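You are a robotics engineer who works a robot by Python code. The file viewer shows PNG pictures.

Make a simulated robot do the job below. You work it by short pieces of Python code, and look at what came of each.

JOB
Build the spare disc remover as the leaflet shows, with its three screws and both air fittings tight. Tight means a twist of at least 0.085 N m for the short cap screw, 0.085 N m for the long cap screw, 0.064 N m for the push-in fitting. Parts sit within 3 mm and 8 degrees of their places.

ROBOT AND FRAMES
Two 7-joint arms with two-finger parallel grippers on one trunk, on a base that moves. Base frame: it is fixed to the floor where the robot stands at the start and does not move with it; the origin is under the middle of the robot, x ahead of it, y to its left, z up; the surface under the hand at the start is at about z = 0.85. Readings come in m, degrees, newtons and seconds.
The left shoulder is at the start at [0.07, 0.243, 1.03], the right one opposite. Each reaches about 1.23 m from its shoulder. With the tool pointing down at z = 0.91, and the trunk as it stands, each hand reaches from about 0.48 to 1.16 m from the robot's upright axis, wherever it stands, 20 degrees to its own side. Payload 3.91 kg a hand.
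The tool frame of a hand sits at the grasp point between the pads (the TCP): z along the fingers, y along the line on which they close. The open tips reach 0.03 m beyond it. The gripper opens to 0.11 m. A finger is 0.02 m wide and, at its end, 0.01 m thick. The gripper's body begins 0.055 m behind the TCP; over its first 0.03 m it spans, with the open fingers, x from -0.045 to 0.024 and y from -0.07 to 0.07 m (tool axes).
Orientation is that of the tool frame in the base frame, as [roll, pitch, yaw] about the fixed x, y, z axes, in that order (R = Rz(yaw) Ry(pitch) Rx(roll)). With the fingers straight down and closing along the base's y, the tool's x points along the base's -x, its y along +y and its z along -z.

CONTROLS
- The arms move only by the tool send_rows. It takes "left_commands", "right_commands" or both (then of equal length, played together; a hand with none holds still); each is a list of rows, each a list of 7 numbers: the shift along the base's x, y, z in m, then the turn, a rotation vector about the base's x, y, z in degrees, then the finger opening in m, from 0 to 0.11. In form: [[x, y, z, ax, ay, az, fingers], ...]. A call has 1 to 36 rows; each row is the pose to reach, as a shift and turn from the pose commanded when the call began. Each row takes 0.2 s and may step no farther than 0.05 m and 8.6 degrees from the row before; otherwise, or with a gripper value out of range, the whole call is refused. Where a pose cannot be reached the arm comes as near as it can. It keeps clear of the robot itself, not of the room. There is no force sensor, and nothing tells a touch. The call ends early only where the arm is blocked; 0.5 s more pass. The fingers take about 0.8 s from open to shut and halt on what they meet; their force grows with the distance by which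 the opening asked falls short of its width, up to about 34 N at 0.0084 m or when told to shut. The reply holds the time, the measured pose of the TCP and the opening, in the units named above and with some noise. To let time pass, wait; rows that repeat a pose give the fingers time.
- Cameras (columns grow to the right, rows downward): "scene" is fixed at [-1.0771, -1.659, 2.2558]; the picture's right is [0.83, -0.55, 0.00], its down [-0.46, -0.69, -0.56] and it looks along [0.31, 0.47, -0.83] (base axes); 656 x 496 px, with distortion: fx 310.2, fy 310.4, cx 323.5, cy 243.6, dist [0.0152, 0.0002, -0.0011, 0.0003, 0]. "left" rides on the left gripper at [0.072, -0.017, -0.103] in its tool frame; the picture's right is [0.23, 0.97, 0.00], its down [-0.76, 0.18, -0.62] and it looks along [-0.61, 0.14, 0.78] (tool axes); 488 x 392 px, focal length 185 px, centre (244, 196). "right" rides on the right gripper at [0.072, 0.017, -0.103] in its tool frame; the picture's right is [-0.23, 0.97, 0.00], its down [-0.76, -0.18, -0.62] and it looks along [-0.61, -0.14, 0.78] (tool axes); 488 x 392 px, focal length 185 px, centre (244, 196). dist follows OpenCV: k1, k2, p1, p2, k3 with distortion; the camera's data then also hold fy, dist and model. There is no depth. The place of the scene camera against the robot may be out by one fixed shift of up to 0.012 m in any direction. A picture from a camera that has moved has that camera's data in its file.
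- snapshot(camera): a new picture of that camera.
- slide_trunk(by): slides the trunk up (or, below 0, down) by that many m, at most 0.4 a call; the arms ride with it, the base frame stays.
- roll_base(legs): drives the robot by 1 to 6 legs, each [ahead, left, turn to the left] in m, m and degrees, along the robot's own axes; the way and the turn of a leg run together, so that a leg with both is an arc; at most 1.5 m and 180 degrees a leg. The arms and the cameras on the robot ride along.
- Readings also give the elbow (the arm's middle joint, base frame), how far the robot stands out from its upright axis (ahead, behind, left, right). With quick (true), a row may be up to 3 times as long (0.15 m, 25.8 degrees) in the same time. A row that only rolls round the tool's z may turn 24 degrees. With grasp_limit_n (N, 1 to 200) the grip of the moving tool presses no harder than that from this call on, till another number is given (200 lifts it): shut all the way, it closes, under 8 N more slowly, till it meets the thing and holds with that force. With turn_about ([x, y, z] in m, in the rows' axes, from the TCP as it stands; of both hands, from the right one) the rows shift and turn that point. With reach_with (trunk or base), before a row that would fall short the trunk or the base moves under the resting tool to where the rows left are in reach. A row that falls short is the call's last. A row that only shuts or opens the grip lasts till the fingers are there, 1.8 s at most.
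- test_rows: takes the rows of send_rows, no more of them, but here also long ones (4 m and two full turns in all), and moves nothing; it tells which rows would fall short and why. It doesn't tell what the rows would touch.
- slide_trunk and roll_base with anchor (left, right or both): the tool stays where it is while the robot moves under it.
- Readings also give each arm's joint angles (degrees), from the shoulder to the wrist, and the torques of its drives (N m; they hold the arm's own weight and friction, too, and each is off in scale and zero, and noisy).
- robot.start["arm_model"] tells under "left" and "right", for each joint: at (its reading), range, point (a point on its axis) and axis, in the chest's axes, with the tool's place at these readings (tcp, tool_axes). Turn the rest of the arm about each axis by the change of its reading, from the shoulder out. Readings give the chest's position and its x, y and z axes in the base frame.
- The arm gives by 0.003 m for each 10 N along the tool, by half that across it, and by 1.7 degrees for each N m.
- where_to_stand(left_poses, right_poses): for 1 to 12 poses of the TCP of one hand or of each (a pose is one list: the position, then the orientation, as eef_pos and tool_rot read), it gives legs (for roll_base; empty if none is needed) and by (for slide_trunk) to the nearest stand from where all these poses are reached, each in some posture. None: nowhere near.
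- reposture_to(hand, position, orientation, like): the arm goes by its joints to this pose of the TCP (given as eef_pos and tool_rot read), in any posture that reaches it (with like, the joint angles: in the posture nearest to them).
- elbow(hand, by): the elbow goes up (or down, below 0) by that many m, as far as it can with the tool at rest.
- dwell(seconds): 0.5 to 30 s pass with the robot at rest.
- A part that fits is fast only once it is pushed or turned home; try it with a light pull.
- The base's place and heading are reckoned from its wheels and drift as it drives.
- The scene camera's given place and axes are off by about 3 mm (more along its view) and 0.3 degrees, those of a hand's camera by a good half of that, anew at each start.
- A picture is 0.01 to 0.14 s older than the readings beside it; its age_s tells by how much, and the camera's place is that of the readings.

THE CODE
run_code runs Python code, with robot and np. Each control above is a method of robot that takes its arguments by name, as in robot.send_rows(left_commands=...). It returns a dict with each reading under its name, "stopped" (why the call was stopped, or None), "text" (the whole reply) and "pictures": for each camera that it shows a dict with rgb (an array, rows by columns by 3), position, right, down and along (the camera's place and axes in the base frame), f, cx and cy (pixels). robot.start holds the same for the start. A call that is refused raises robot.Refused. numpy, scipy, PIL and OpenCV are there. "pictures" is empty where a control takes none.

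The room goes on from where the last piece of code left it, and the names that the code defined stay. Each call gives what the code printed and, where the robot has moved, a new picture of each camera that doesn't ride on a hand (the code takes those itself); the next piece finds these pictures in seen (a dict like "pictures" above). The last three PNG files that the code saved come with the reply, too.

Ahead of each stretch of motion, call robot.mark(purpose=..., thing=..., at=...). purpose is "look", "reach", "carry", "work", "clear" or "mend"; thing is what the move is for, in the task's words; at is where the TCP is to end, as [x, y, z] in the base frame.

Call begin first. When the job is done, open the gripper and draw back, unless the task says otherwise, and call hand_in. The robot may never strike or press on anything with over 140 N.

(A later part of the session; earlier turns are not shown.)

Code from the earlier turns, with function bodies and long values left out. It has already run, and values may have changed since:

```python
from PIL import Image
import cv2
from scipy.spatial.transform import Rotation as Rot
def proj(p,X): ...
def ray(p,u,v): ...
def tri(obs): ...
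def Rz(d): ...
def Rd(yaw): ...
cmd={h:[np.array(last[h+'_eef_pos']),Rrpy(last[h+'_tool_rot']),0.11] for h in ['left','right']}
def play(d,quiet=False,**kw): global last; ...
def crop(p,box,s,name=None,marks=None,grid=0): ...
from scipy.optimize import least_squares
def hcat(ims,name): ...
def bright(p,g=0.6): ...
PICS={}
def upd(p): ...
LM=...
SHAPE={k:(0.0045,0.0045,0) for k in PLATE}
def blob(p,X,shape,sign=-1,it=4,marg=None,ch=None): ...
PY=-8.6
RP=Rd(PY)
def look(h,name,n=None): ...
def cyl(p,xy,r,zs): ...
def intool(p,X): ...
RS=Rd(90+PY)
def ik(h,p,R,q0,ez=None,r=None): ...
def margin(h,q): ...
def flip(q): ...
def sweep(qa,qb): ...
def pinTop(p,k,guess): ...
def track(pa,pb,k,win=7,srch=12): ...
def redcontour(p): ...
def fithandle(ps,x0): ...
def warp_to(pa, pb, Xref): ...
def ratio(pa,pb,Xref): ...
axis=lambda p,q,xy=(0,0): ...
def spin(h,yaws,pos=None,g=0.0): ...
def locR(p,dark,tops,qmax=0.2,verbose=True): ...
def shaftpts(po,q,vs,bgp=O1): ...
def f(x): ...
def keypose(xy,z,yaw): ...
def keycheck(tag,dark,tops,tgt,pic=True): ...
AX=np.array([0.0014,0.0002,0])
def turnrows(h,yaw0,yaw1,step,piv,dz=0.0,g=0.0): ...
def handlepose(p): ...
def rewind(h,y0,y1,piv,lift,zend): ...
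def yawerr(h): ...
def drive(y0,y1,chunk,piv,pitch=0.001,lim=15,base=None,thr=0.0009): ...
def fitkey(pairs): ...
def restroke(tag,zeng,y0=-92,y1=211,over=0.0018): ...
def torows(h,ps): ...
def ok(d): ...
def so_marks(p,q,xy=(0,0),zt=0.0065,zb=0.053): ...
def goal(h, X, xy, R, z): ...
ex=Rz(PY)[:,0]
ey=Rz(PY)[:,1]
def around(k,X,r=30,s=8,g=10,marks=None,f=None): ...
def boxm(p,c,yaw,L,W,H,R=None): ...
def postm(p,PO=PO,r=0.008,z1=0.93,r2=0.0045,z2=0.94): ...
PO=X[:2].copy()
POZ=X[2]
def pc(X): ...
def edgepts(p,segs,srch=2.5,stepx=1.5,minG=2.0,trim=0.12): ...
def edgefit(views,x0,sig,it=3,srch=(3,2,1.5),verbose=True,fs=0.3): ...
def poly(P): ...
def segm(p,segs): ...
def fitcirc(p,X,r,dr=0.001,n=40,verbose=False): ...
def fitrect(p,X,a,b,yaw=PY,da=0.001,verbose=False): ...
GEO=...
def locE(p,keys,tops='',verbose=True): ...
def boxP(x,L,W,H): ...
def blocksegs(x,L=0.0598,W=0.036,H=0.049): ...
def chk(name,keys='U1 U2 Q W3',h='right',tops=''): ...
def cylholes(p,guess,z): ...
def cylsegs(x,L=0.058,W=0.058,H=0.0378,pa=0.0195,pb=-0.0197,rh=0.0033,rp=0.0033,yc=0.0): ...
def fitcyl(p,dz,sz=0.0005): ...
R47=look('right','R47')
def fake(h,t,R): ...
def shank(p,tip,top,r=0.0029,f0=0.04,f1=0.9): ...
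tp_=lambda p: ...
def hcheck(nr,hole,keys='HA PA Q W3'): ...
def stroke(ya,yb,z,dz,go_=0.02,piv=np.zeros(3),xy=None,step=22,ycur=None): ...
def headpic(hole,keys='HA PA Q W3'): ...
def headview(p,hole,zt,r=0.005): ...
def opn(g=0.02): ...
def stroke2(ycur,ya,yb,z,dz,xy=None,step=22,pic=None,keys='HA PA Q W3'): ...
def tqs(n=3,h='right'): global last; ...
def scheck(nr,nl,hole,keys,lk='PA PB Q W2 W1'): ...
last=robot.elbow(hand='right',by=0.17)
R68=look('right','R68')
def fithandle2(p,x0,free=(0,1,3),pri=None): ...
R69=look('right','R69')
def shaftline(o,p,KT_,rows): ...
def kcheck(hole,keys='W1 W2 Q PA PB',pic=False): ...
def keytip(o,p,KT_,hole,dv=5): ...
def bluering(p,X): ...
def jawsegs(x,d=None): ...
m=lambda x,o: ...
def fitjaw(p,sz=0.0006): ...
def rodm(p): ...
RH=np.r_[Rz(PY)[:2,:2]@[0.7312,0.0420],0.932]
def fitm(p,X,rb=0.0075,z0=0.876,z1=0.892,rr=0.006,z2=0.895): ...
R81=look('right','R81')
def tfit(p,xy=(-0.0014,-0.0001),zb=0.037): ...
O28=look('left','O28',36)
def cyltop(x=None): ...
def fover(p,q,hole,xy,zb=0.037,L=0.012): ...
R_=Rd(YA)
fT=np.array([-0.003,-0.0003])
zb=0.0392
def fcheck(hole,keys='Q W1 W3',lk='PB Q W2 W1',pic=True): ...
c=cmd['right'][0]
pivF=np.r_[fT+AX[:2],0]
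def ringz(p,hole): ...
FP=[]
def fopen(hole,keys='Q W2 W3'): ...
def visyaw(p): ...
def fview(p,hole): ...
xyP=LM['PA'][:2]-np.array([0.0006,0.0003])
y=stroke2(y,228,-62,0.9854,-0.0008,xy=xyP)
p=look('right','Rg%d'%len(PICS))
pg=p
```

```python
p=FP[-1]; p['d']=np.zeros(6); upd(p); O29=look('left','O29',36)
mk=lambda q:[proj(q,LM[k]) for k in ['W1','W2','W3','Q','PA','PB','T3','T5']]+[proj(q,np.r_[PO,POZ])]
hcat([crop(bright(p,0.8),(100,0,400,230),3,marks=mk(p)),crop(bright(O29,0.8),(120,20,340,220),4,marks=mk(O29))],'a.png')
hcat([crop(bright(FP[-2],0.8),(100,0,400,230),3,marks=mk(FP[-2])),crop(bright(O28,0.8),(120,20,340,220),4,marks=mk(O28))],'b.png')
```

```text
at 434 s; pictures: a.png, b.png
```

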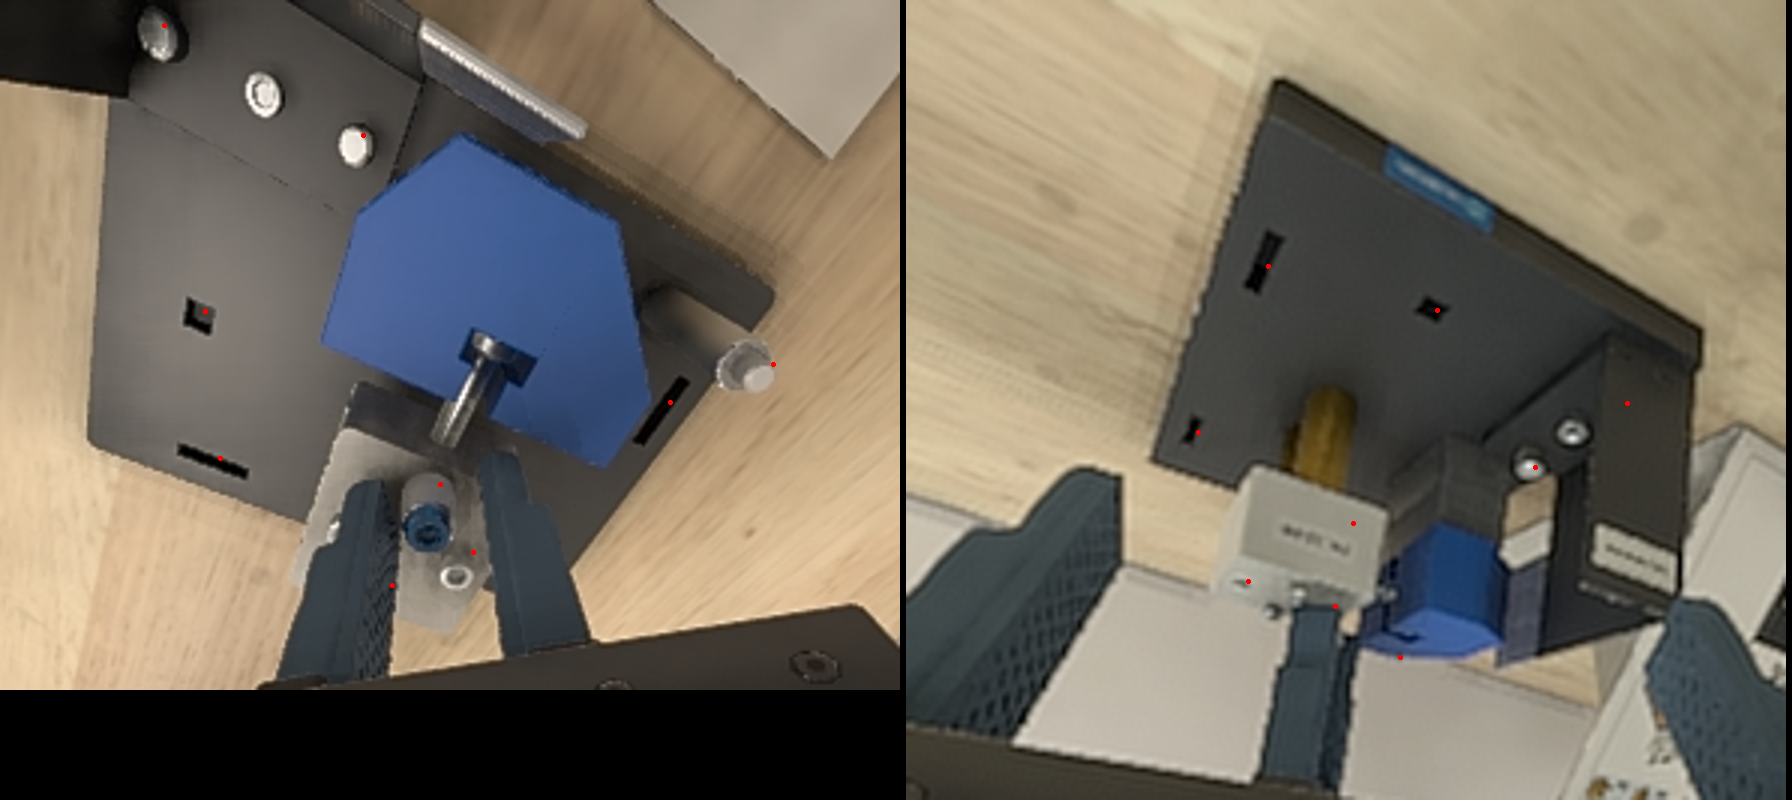

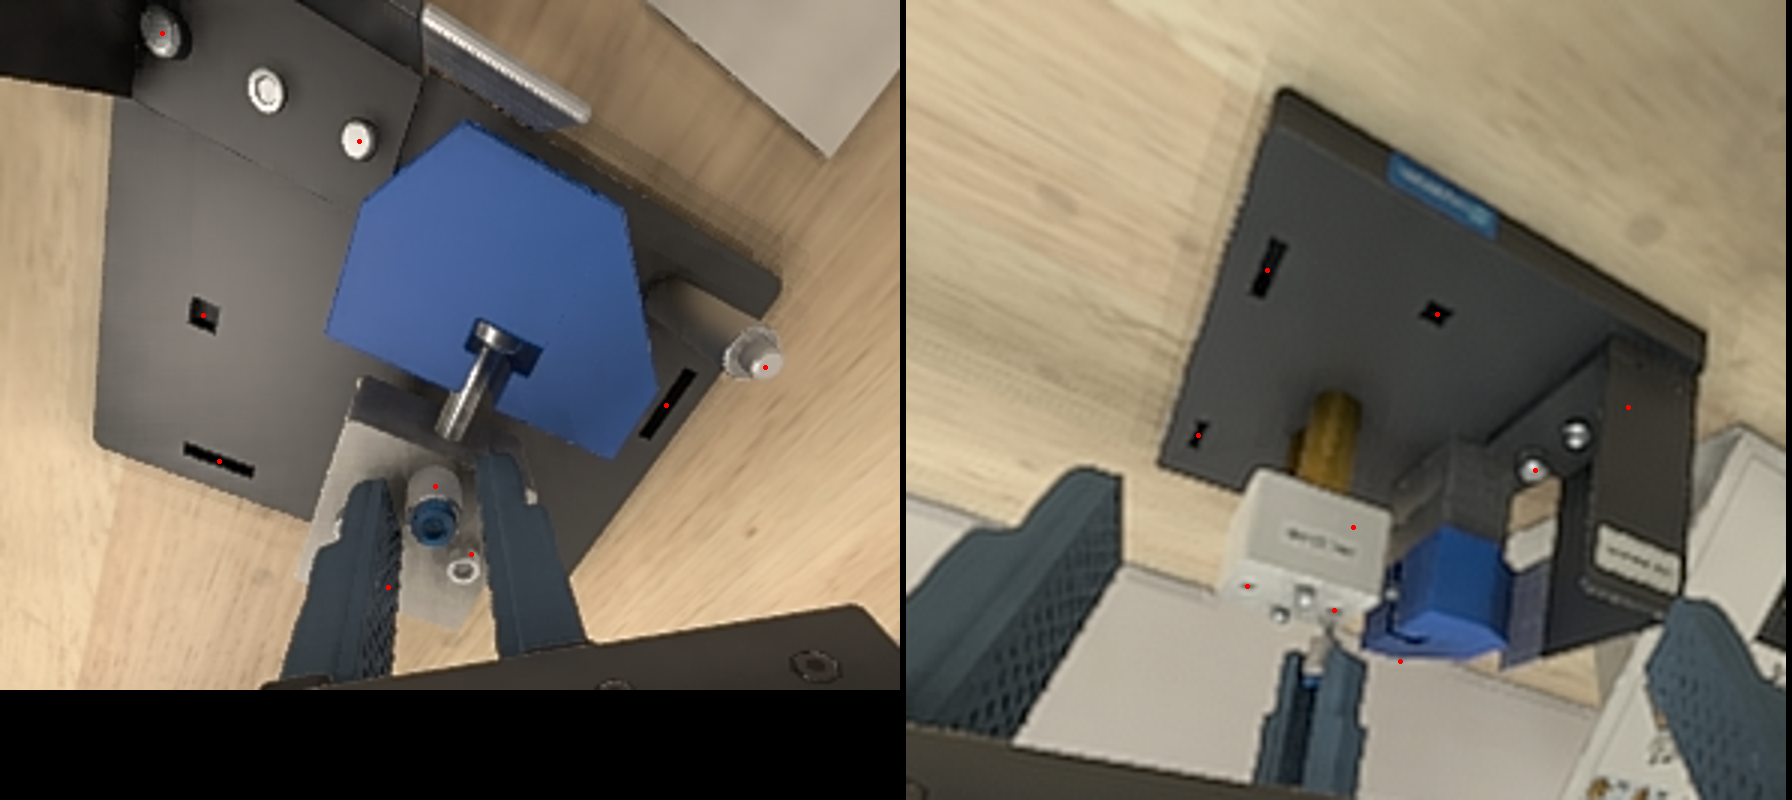

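```python
PK=['H1','H2','H3','H4','H5','S1','S2','Q','W1','W2','W3','T1','T2','T3','T5','U1','U2','HA','HB','PA','PB']
LM['PO']=np.r_[PO,POZ]; LM['RH']=RH.copy(); PK+=['PO','RH']
LM0={k:LM[k].copy() for k in PK}; PY0=PY; PC0=LM0['PA'].copy()
def setplate(x):
    global PY,ex,ey,RS,RP
    for k in PK: LM[k]=PC0+Rz(x[2])@(LM0[k]-PC0)+[x[0]/1000,x[1]/1000,0]
    PY=PY0+x[2]; ex=Rz(PY)[:,0]; ey=Rz(PY)[:,1]; RS=Rd(PY+90); RP=Rd(PY); PLX[:]=x
PLX=np.zeros(3)
def pc(X):  # original plate coordinates
    X=np.array(X,float); Y=PC0[:2]+Rz(-PLX[2])[:2,:2]@(X[:2]-PC0[:2]-PLX[:2]/1000); return np.round(np.r_[Rz(PY0)[:2,:2].T@Y,X[2:]]*1000,1)
def obsof(p,dark='',edge='',tops=''):
    ob={}
    for k in dark.split():
        b=blob(p,LM[k],SHAPE[k])
        if b is not None and b[3]<0.35: ob[k]=b[1]
    for k in edge.split():
        g=GEO[k]; X=fitcirc(p,LM[k],g[1],0.0003)[0] if g[0]=='c' else fitrect(p,LM[k],g[1],g[2],yaw=PY,da=0.0003)[0]; ob[k]=proj(p,X)
    for k in tops.split():
        b=blob(p,LM[k],SHAPE[k],sign=1)
        if b is not None: ob[k]=b[1]
    return ob
def register(items,x0):
    x=np.array(x0,float); setplate(x)
    for p,d0,_ in items: p['d']=np.array(d0,float); upd(p)
    for rnd in range(3):
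        OB=[obsof(p,**kw) for p,_,kw in items]
        def f(z):
            setplate(z[:3]); r=[]
            for i,((p,d0,_),ob) in enumerate(zip(items,OB)):
                p['d']=z[3+6*i:9+6*i].copy(); upd(p); r+=[(p['d']-d0)/([0.6]*3+[.06]*3),((proj(p,np.array([LM[k] for k in ob]))-np.array(list(ob.values())))/0.15).ravel()]
            return np.concatenate(r)
        s=least_squares(f,np.r_[x,np.concatenate([p['d'] for p,_,_ in items])],loss='soft_l1',f_scale=2); f(s.x); x=s.x[:3]
    print('plate',np.round(x,2),'PY',round(PY,2))
    for (p,_,_),ob in zip(items,OB): print(p['name'],np.round(p['d'],2),{k:round(float(np.linalg.norm(proj(p,LM[k])-v)),2) for k,v in ob.items()})
dO=np.mean([PICS[k]['d'] for k in ['O23','O24','O25','O28']],0); dR=np.mean([q['d'] for q in FP[:3]],0); print(dO,dR)
register([(O29,dO,dict(dark='Q W2 W1 PB')),(FP[-1],dR,dict(edge='Q W2 W3',tops='T3'))],[-2,-2.5,-0.7])
pg['d']=FP[-1]['d'].copy(); upd(pg); locE(pg,'Q W2 W3','T3'); print('vis yaw gripped %.2f open %.2f'%(visyaw(pg),visyaw(FP[-1])), np.round((pg['t']-cmd['right'][0])*1000,1), ringz(FP[-1],'PA'))
hcat([fview(p,'PA') for p in FP[-1:]]+[fview(pg,'PA'),crop(bright(FP[-1],0.8),(100,0,400,230),3,marks=mk(FP[-1])[:-1]+[proj(FP[-1],LM['PO'])])],'a.png')
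```

```text
[-0.17646162 -0.06473579 -1.88887747  0.05349595  0.07935399 -0.06317684] [-0.14127634  0.96996274  0.15245259  0.00875996  0.03014914  0.0817457 ]
plate [-2.68 -2.64 -0.44] PY -9.04
O29 [-0.38 -0.12 -1.92  0.08  0.07 -0.08] {'Q': 0.52, 'W2': 0.1, 'W1': 0.28, 'PB': 0.65}
Rg243 [ 0.06  1.03 -0.08 -0.01  0.1   0.1 ] {'Q': 0.34, 'W2': 0.23, 'W3': 0.33, 'T3': 0.58}
Rg242 d [-0.64  1.36  0.15 -0.    0.15  0.15] t [ 720.1 -109.6  986.6] {'Q': 0.17, 'W2': 0.15, 'W3': 0.19, 'T3': 0.79}
vis yaw gripped 0.91 open 0.31 [-2.3 -1.1  2. ] (np.float64(0.9663036044661232), np.float64(3.954191353717039e-05))
at 434 s; pictures: a.png
```

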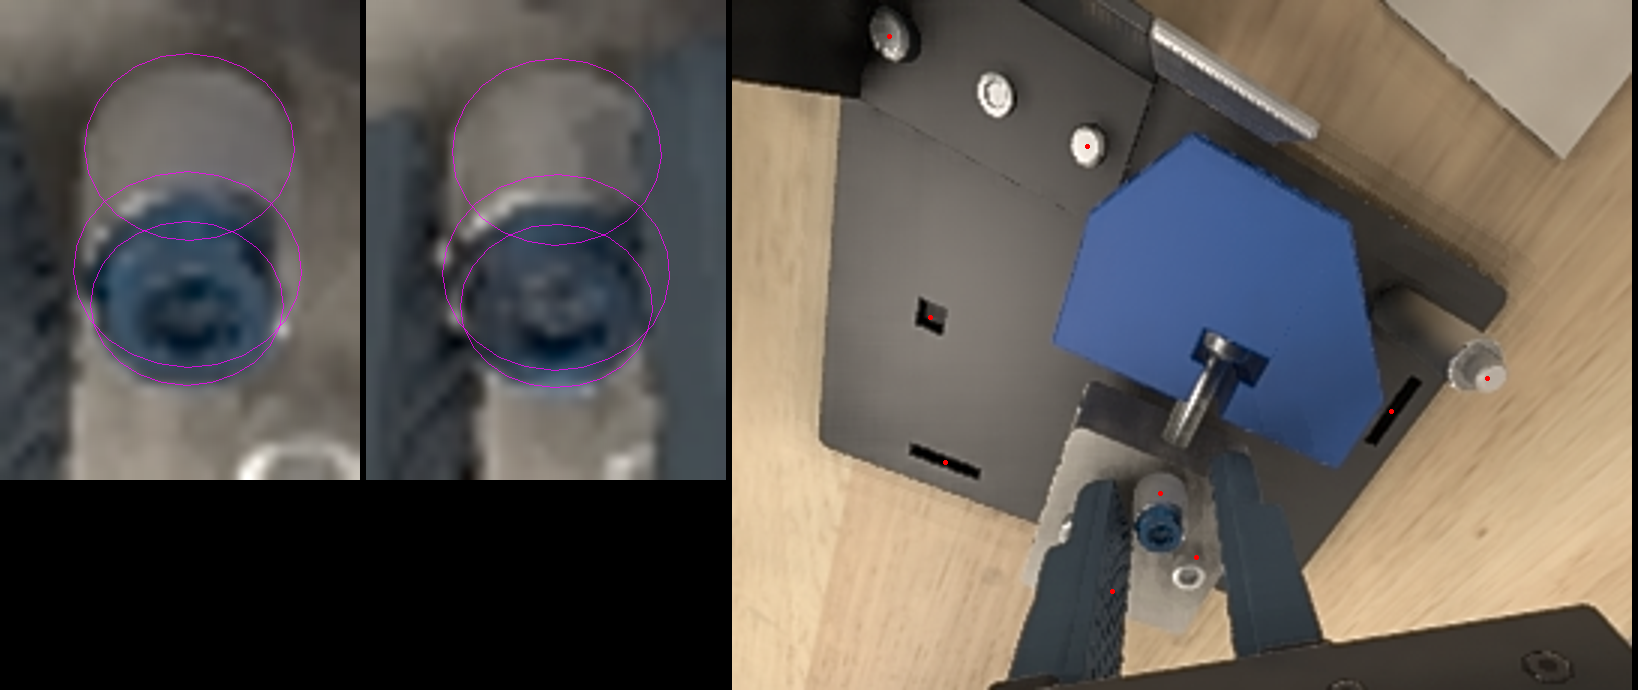

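```python
xyP=LM['PA'][:2]-np.array([0.0006,0.0003]); p1=np.r_[xyP,0.985]
play({'right':[(p1,Rd(y),0.02),(p1,Rd(y),0.0)]},quiet=True)
def twist(keys='Q W2 W3'):
    p=look('right','Rg%d'%len(PICS),8); locE(p,keys,verbose=False)
    print('yaw',y,'yawerr %.2f vis %.2f tq7 %.2f open %.4f off'%(yawerr('right'),visyaw(p),last['right_joint torques'][6],last['right_opening']),np.round((p['t']-cmd['right'][0])*1000,1)); return p
p=twist()
play({'right':turnrows('right',y,y-8,4,np.zeros(3))},quiet=True); y-=8; p=twist(); print(tqs(1))
```

```text
yaw -62 yawerr 0.10 vis 0.29 tq7 0.47 open 0.0134 off [-0.2  1.1  0.1]
yaw -70 yawerr 0.20 vis 0.46 tq7 0.56 open 0.0134 off [0.2 1.2 0.3]
[(0.47, np.float64(0.2))]
at 436 s; pictures: scene
```

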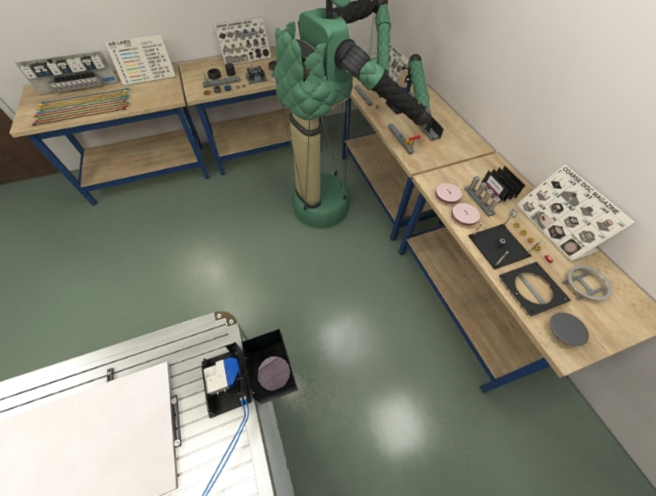

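```python
for i in range(2):
    play({'right':turnrows('right',y,y-14,7,np.zeros(3))},quiet=True); y-=14; p=twist(); print(last['right_elbow'],last['right_joint angles'][6])
hcat([fview(p,'PA'),crop(bright(p,0.8),(100,0,400,230),3,marks=mk(p)[:-1]+[proj(p,LM['PO'])])],'a.png')
```

```text
yaw -84 yawerr 0.20 vis 0.57 tq7 0.57 open 0.0134 off [0.4 1.  0.7]
[0.4211, -0.5021, 1.0739] 141.2
yaw -98 yawerr 0.30 vis 0.35 tq7 0.63 open 0.0134 off [ 0.6  0.5 -0.4]
[0.4154, -0.497, 1.0607] 153.9
at 437 s; pictures: scene, a.png
```

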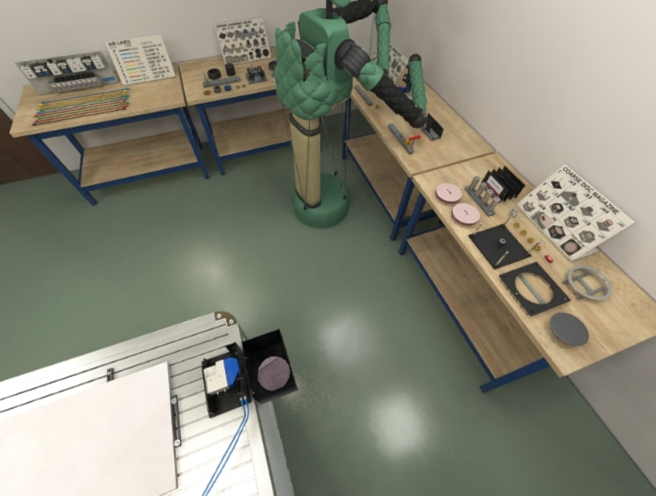

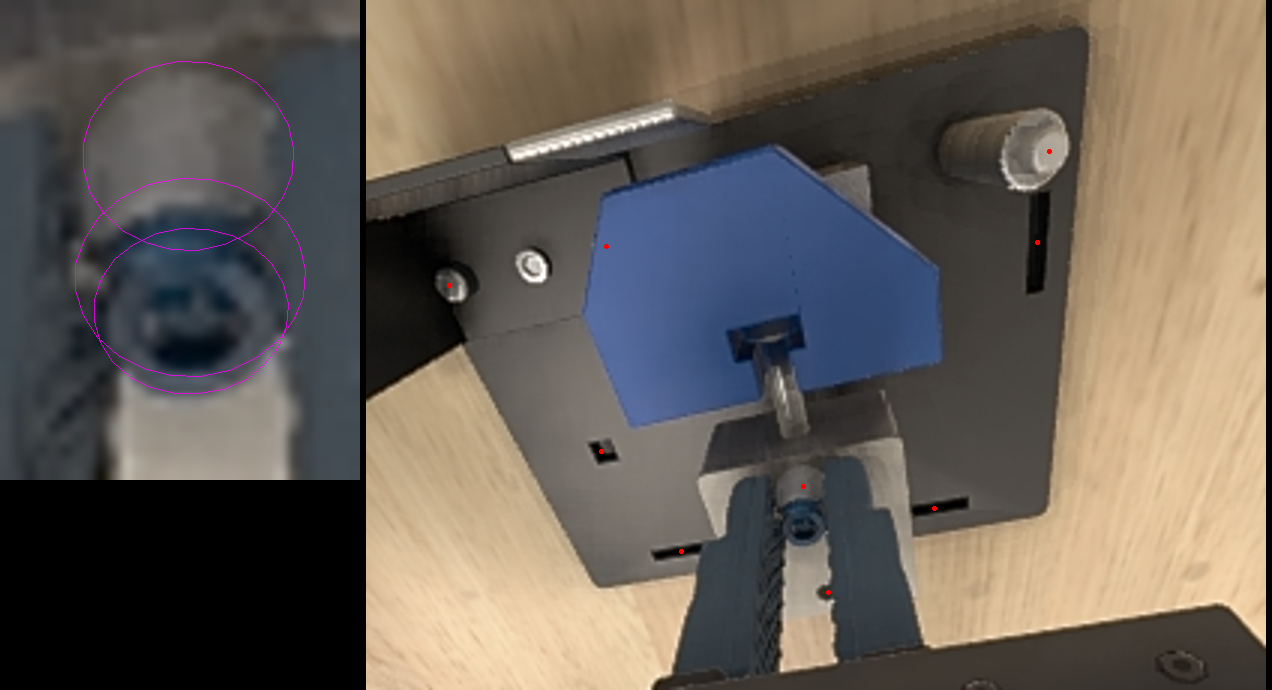

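```python
a=tqs(4); pa_=look('right','Rg%d'%len(PICS),12); locE(pa_,'Q W3','T5',verbose=False)
robot.mark(purpose='clear',thing='push-in air fitting',at=[*map(float,LM['PA'][:2]),1.01])
opn(0.021); b=[(last['right_joint torques'][6],round(yawerr('right'),2))]+tqs(3); pb_=look('right','Rg%d'%len(PICS),12); locE(pb_,'Q W3','T5',verbose=False)
print(a,b,np.mean(a,0),np.mean(b,0),visyaw(pa_),visyaw(pb_),np.round((pa_['t']-pb_['t'])*1000,1),ringz(pb_,'PA'))
```

```text
[(0.69, np.float64(0.2)), (0.61, np.float64(0.1)), (0.78, np.float64(0.1)), (0.46, np.float64(0.1))] [(0.42, np.float64(0.1)), (0.48, np.float64(0.1)), (0.49, np.float64(0.1)), (0.46, np.float64(0.1))] [0.635 0.125] [0.4625 0.1   ] -0.0020707857291844614 0.019637674733637745 [ 1.6 -0.1  0.1] (np.float64(0.9677666147285814), np.float64(0.00023698247989889723))
at 442 s; pictures: scene
```

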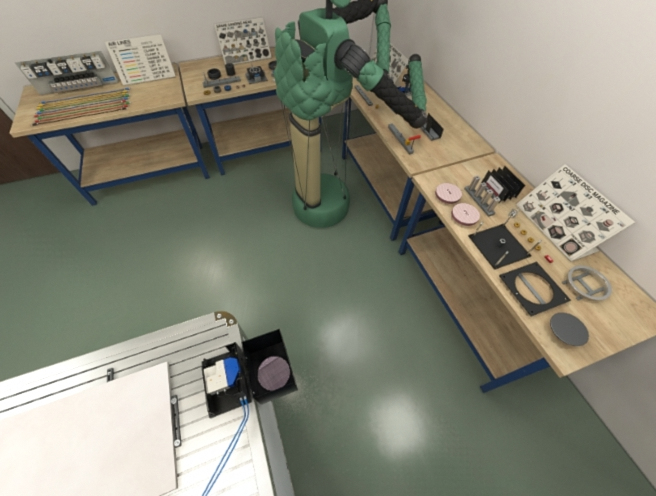

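```python
c,Rc,g=cmd['right']; p1=np.r_[xyP,0.9866]; ya=170; n=12
robot.mark(purpose='work',thing='push-in air fitting',at=[*map(float,p1)])
play({'right':[(c+[0,0,0.001],Rc,g)]+[(c+[0,0,0.001]+(p1-c-[0,0,0.001])*min(1,i/2),Rd(y+(ya-y)*i/n),g) for i in range(1,n+1)]},quiet=True); y=ya
print(last['right_elbow']); p=twist('Q W1 W2'); print(ringz(p,'PA'),np.round(intool(p,LM['PA'])*1000,1)); pa_=p
hcat([fview(p,'PA'),crop(bright(p,0.8),(100,0,400,230),3,marks=mk(p)[:-1]+[proj(p,LM['PO'])])],'a.png')
```

```text
[0.4875, -0.5523, 1.2393]
yaw 170 yawerr 0.10 vis 0.24 tq7 0.37 open 0.0213 off [0.1 0.4 0.5]
(np.float64(0.9681137699882301), np.float64(0.0001146503424138307)) [ 0.7 -0.  39.7]
at 445 s; pictures: scene, a.png
```

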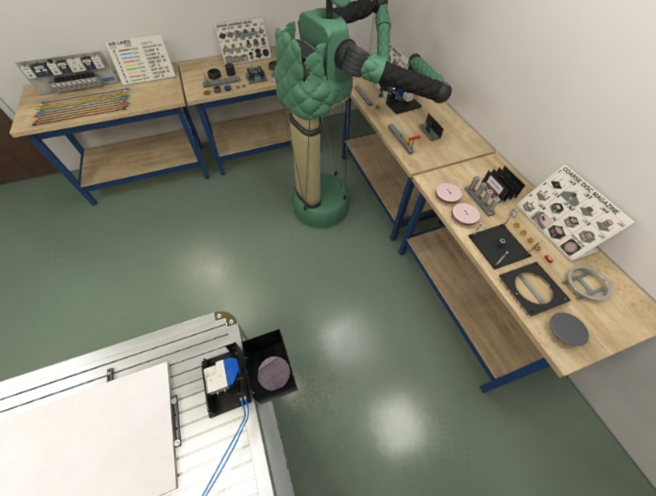

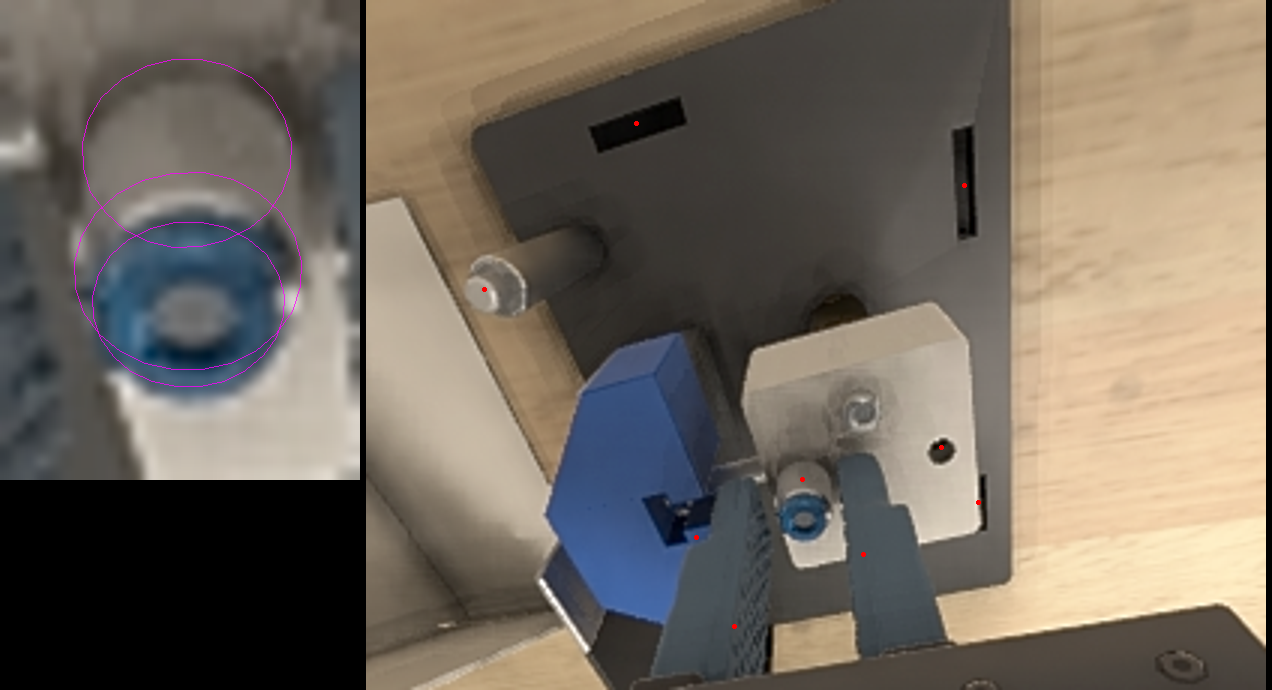

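```python
p['d']=np.zeros(6); upd(p); locE(p,'W1 W3 PB'); print(ringz(p,'PA'),np.round(intool(p,LM['PA'])*1000,1),np.round((p['t']-cmd['right'][0])*1000,1))
def ringuv(p,hole):
    f=p['flt']; ch=(f[...,2]-f[...,0]).astype(np.float32); return blob(p,np.r_[LM[hole][:2],0.967],(0.0062,0.0062,0),sign=1,ch=ch)[1]
X,e=tri([(q,*ringuv(q,'PA')) for q in (p,pb_,FP[-1])]); print(pc(X),e)
Xr,e=tri([(q,*proj(q,bluering(q,LM['F2']))) for q in (R81,R69,R47,R68)]); print('in rack',Xr,e)
play({'right':[(cmd['right'][0],Rd(y),0.0)]},quiet=True)
for i in range(4):
    play({'right':turnrows('right',y,y-24,8,np.zeros(3))},quiet=True); y-=24; p=twist('W1 W3 PB' if y>120 else 'W1 W2 PB')
hcat([fview(p,'PA'),crop(bright(p,0.8),(100,0,400,230),3,marks=mk(p)[:-1]+[proj(p,LM['PO'])])],'a.png')
```

```text
Rg251 d [ 0.71 -0.66 -0.    0.17  0.08  0.04] t [ 720.4 -111.1  986.1] {'W1': 0.67, 'W3': 0.49, 'PB': 0.25}
(np.float64(0.9658895557710134), np.float64(3.511046614558483e-05)) [-0.1 -0.2 38.7] [ 0.8 -0.  -0.5]
[731.    1.  966.4] [array([0.3, 0.4]), array([ 0.3, -0.7]), array([-0.1,  0.3])]
in rack [ 0.39427199 -0.45882566  0.8969894 ] [array([-0.5,  0.6]), array([ 0.2, -0.3]), array([ 0.6, -1.1]), array([-0.3, -0.3])]
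yaw 146 yawerr 0.30 vis 0.34 tq7 0.22 open 0.0136 off [ 0.4 -0.4 -1.2]
yaw 122 yawerr 0.00 vis 0.25 tq7 0.32 open 0.0136 off [ 1.  -1.  -0.5]
yaw 98 yawerr 0.20 vis 0.22 tq7 0.53 open 0.0136 off [ 0.6 -1.1 -1. ]
yaw 74 yawerr -0.10 vis 0.07 tq7 0.30 open 0.0136 off [-0.1 -2.2 -0.4]
at 449 s; pictures: scene, a.png
```

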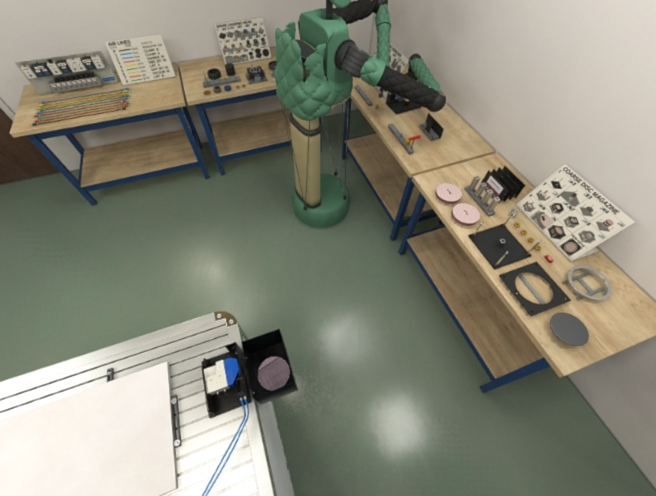

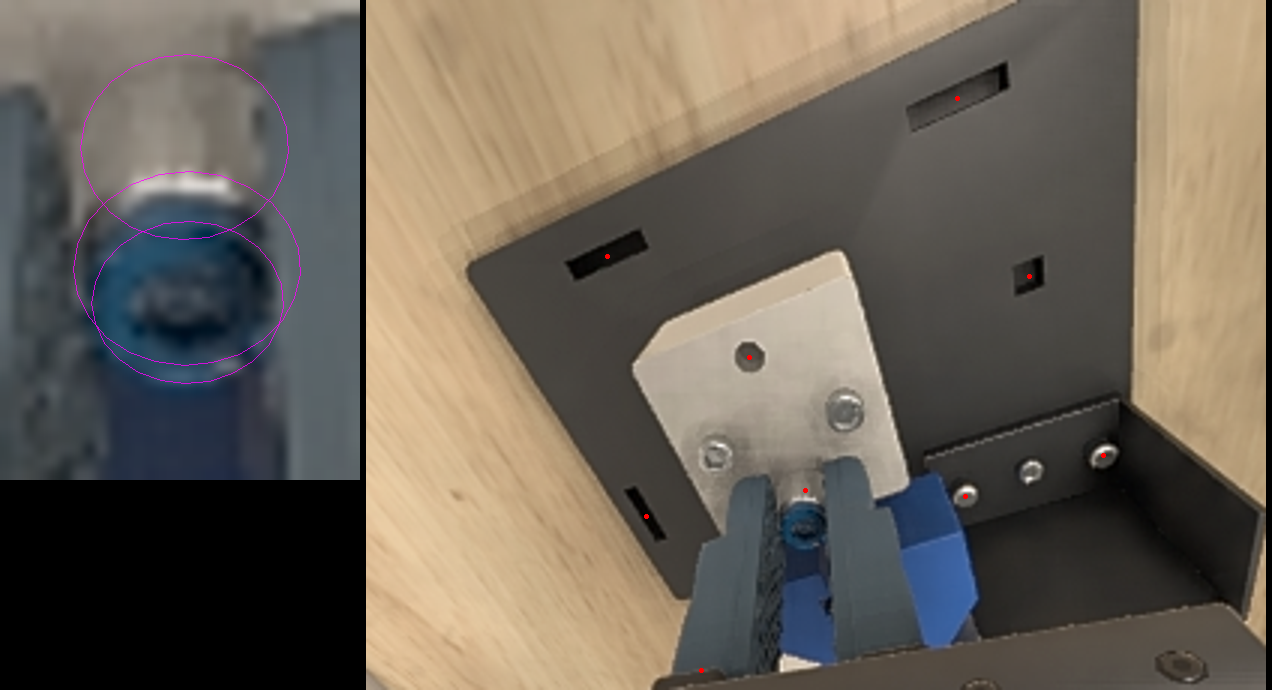

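```python
rows=turnrows('right',y,-62,8.5,np.zeros(3)); play({'right':rows},quiet=True); y=-62; pg2=twist(); print(last['right_elbow'])
opn(0.021); pn=look('right','Rg%d'%len(PICS),24); pn['d']=FP[-1]['d'].copy(); upd(pn); locE(pn,'Q W2 W3','T3')
def relshift(pa,pb,X,r=7,ch=None):
    """shift (px) of the patch round X in pb against what X predicts from pa"""
    def im(p): 
        f=p['flt']; return (f[...,2]-f[...,0] if ch else f.mean(2)).astype(np.float32)
    ua,ub=proj(pa,X),proj(pb,X); A=cv2.getRectSubPix(im(pa),(2*r+1,2*r+1),tuple(ua)); B=im(pb)
    def f(d): P=cv2.getRectSubPix(B,(2*r+1,2*r+1),tuple(ub+d[:2])); return ((P-P.mean())/P.std()-(A-A.mean())/A.std()).ravel()
    from scipy.optimize import minimize
    s=minimize(lambda d:(f(d)**2).mean(),np.zeros(2),method='Nelder-Mead',options=dict(xatol=0.01,fatol=1e-5,initial_simplex=[[0,0],[.5,0],[0,.5]])); return np.round(s.x,2),round(s.fun,2)
def cmpall(pa,pb,hole='PA'):
    print('ring',relshift(pa,pb,np.r_[LM[hole][:2],0.967],9,1),'HB head',relshift(pa,pb,np.r_[LM['HB'][:2],0.9534],5),'post',relshift(pa,pb,LM['PO'],8),'rod head',relshift(pa,pb,LM['RH']+[0,0,0.008],10))
cmpall(FP[-1],pn)
print('px per mm down',proj(pn,np.r_[LM['PA'][:2],0.966])-proj(pn,np.r_[LM['PA'][:2],0.967]))
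hcat([fview(FP[-1],'PA'),fview(pn,'PA'),crop(bright(pn,0.8),(100,0,400,230),3,marks=mk(pn)[:-1]+[proj(pn,LM['PO'])])],'a.png')
```

```text
yaw -62 yawerr -0.00 vis 0.23 tq7 0.29 open 0.0136 off [-0.4  1.7  0.4]
[0.429, -0.5164, 1.0937]
Rg257 d [-0.37  0.97 -0.09 -0.    0.1   0.02] t [ 718.7 -110.5  986.4] {'Q': 0.14, 'W2': 0.12, 'W3': 0.11, 'T3': 0.99}
ring (array([0.15, 0.49]), np.float64(0.22)) HB head (array([-0.44, -0.07]), np.float64(0.36)) post (array([-0.34, -0.13]), np.float64(0.04)) rod head (array([-0.59,  0.01]), np.float64(0.05))
px per mm down [-0.01526583 -0.67654901]
at 453 s; pictures: scene, a.png
```

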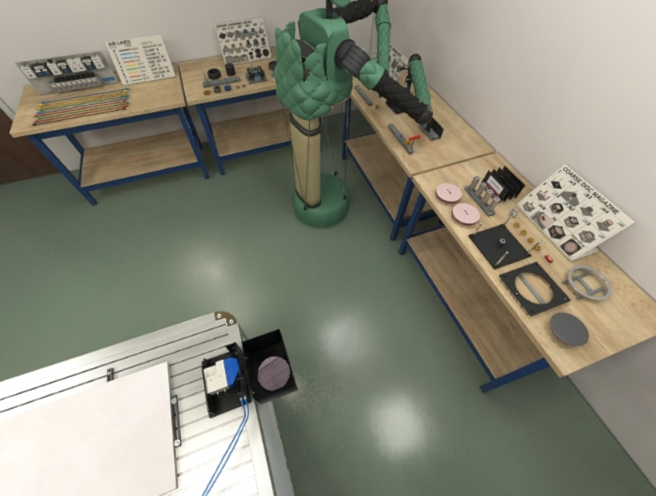

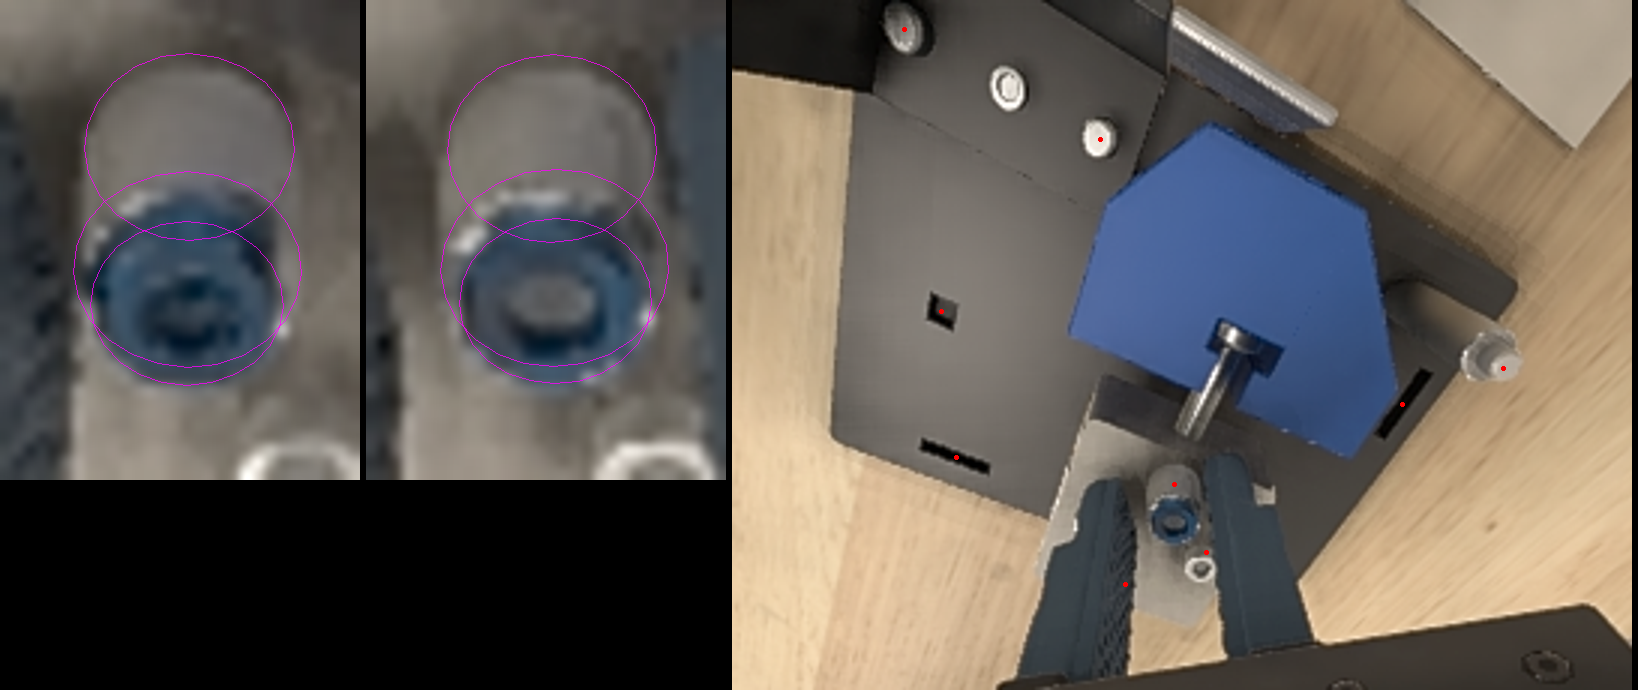

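```python
s=robot.snapshot(camera='scene')['pictures']['scene']
pr=look('right','R84'); pl=look('left','O30')
hcat([Image.fromarray(pr['rgb']).resize((976,784),Image.BICUBIC),Image.fromarray(pl['rgb']).resize((976,784),Image.BICUBIC)],'a.png')
Image.fromarray(s['rgb']).resize((1312,992),Image.BICUBIC).save('b.png')
hcat([Image.fromarray(PICS[k]['rgb']).resize((650,522),Image.BICUBIC) for k in ['LA','LB','LC']],'c.png')
import os; print(sorted(os.listdir('.')))
```

```text
['.link', '.mark', '.new', '.shown', 'LA.png', 'LB.png', 'LC.png', 'a.png', 'b.png', 'c.png', 'l.png', 'now.json', 'pics', 'printed.txt', 'r.png', 's.png']
at 453 s; pictures: a.png, b.png, c.png
```

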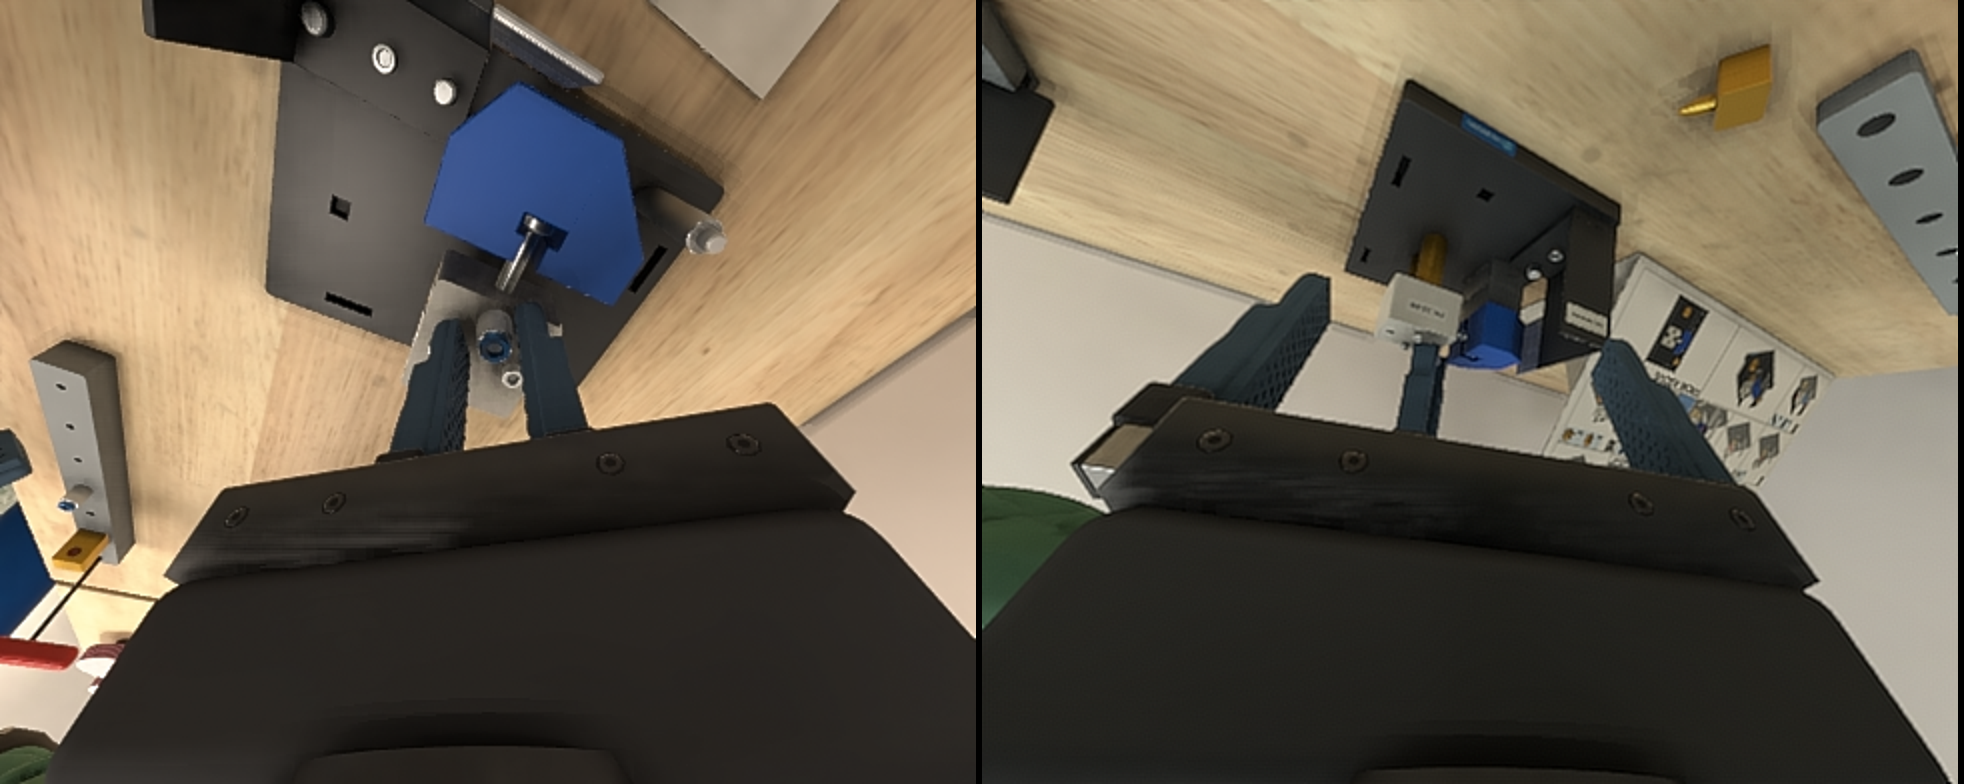

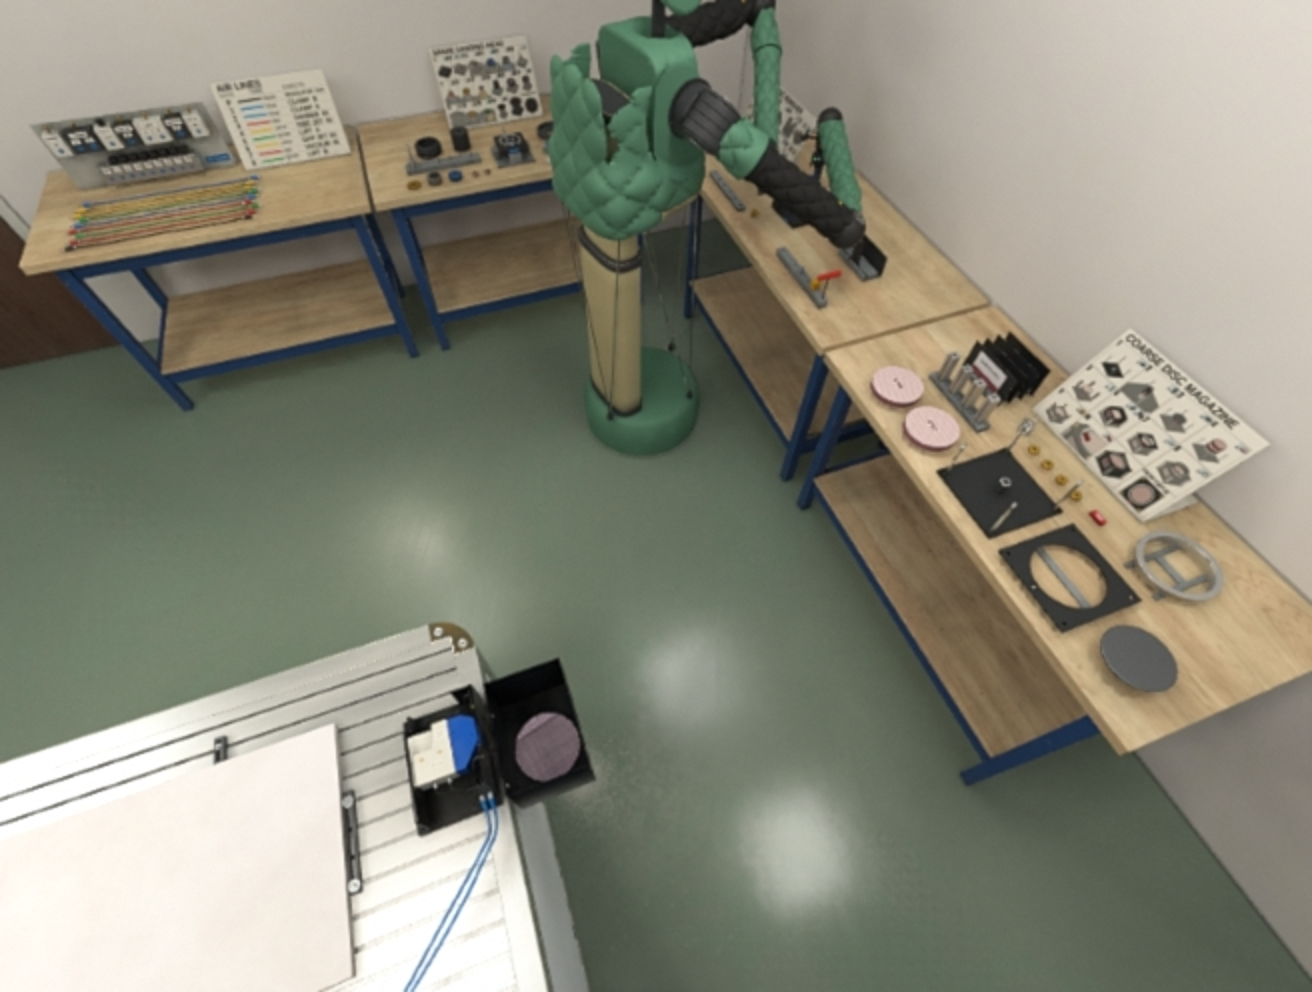

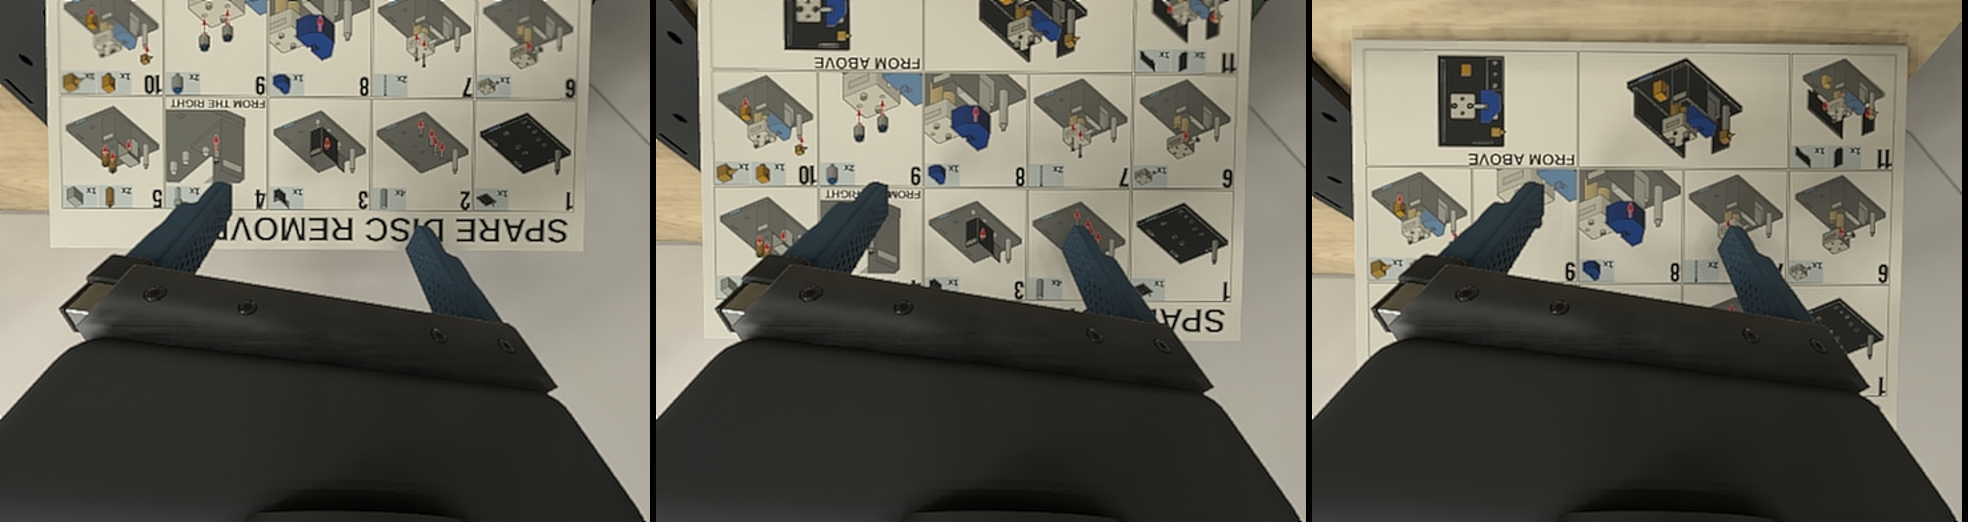

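```python
def yawof(R): return np.degrees(np.arctan2(R[1,1],R[0,1]))-90
for k in ['R68','R69','R70','R71','R72','R80','R81','R82','R83','Rf230','Rf232','Rf234','Rf235','Rg237']:
    p=PICS[k]; print(k,np.round(p['t'],4),round(yawof(p['R']),1),np.round(p['d'],2),np.round(p['position'],3))
print(yawof(Rd(72)),yawof(Rd(-62)))
print(fT,zb,AX)
hcat([Image.fromarray(PICS[k]['rgb']).resize((650,522),Image.BICUBIC) for k in ['R81','R82','R83']],'a.png')
hcat([Image.fromarray(PICS[k]['rgb']).resize((650,522),Image.BICUBIC) for k in ['R47','R68','R69']],'b.png')
```

```text
R68 [ 0.3706 -0.5552  1.017 ] -13.3 [0. 0. 0. 0. 0. 0.] [ 0.303 -0.523  1.121]
R69 [ 0.37   -0.5555  0.9853] -13.3 [0. 0. 0. 0. 0. 0.] [ 0.302 -0.523  1.089]
R70 [ 0.7386 -0.131   1.0867] -263.9 [ 1.06 -1.63 -0.22  0.03 -0.06 -0.02] [ 0.731 -0.205  1.191]
R71 [ 0.3711 -0.557   1.0162] -13.7 [0. 0. 0. 0. 0. 0.] [ 0.303 -0.524  1.12 ]
R72 [ 0.3712 -0.5561  1.011 ] -13.7 [0. 0. 0. 0. 0. 0.] [ 0.303 -0.523  1.114]
R80 [ 0.728  -0.0714  0.9592] 81.9 [ 0.9  -0.09  0.24  0.11  0.02 -0.09] [ 0.702 -0.142  1.063]
R81 [ 0.3921 -0.4611  0.9349] -199.9 [0. 0. 0. 0. 0. 0.] [ 0.456 -0.501  1.038]
R82 [ 0.3958 -0.4581  0.9147] -200.0 [0. 0. 0. 0. 0. 0.] [ 0.46  -0.499  1.018]
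R83 [ 0.7233 -0.107   1.0008] -131.8 [ 0.61  1.98  0.94  0.02 -0.02  0.02] [ 0.784 -0.063  1.105]
Rf230 [ 0.7246 -0.1055  0.9941] -131.8 [ 1.27  1.14  0.79  0.02 -0.05 -0.03] [ 0.785 -0.061  1.098]
Rf232 [ 0.7246 -0.1059  0.99  ] -131.8 [ 1.59  1.32  1.46  0.01 -0.03  0.02] [ 0.786 -0.062  1.094]
Rf234 [ 0.7246 -0.1059  0.99  ] -131.8 [ 1.57  1.32  1.43  0.01 -0.03  0.03] [ 0.786 -0.061  1.094]
Rf235 [ 0.7215 -0.1057  0.9888] -59.6 [-0.3   0.93  0.23  0.01  0.03  0.08] [ 0.699 -0.034  1.093]
Rg237 [ 0.7218 -0.1051  0.9874] -60.0 [-0.58  1.    0.42  0.    0.04  0.07] [ 0.699 -0.033  1.091]
72.0 -61.999999999999986
[-0.003  -0.0003] 0.0392 [0.0014 0.0002 0.    ]
at 453 s; pictures: a.png, b.png
```

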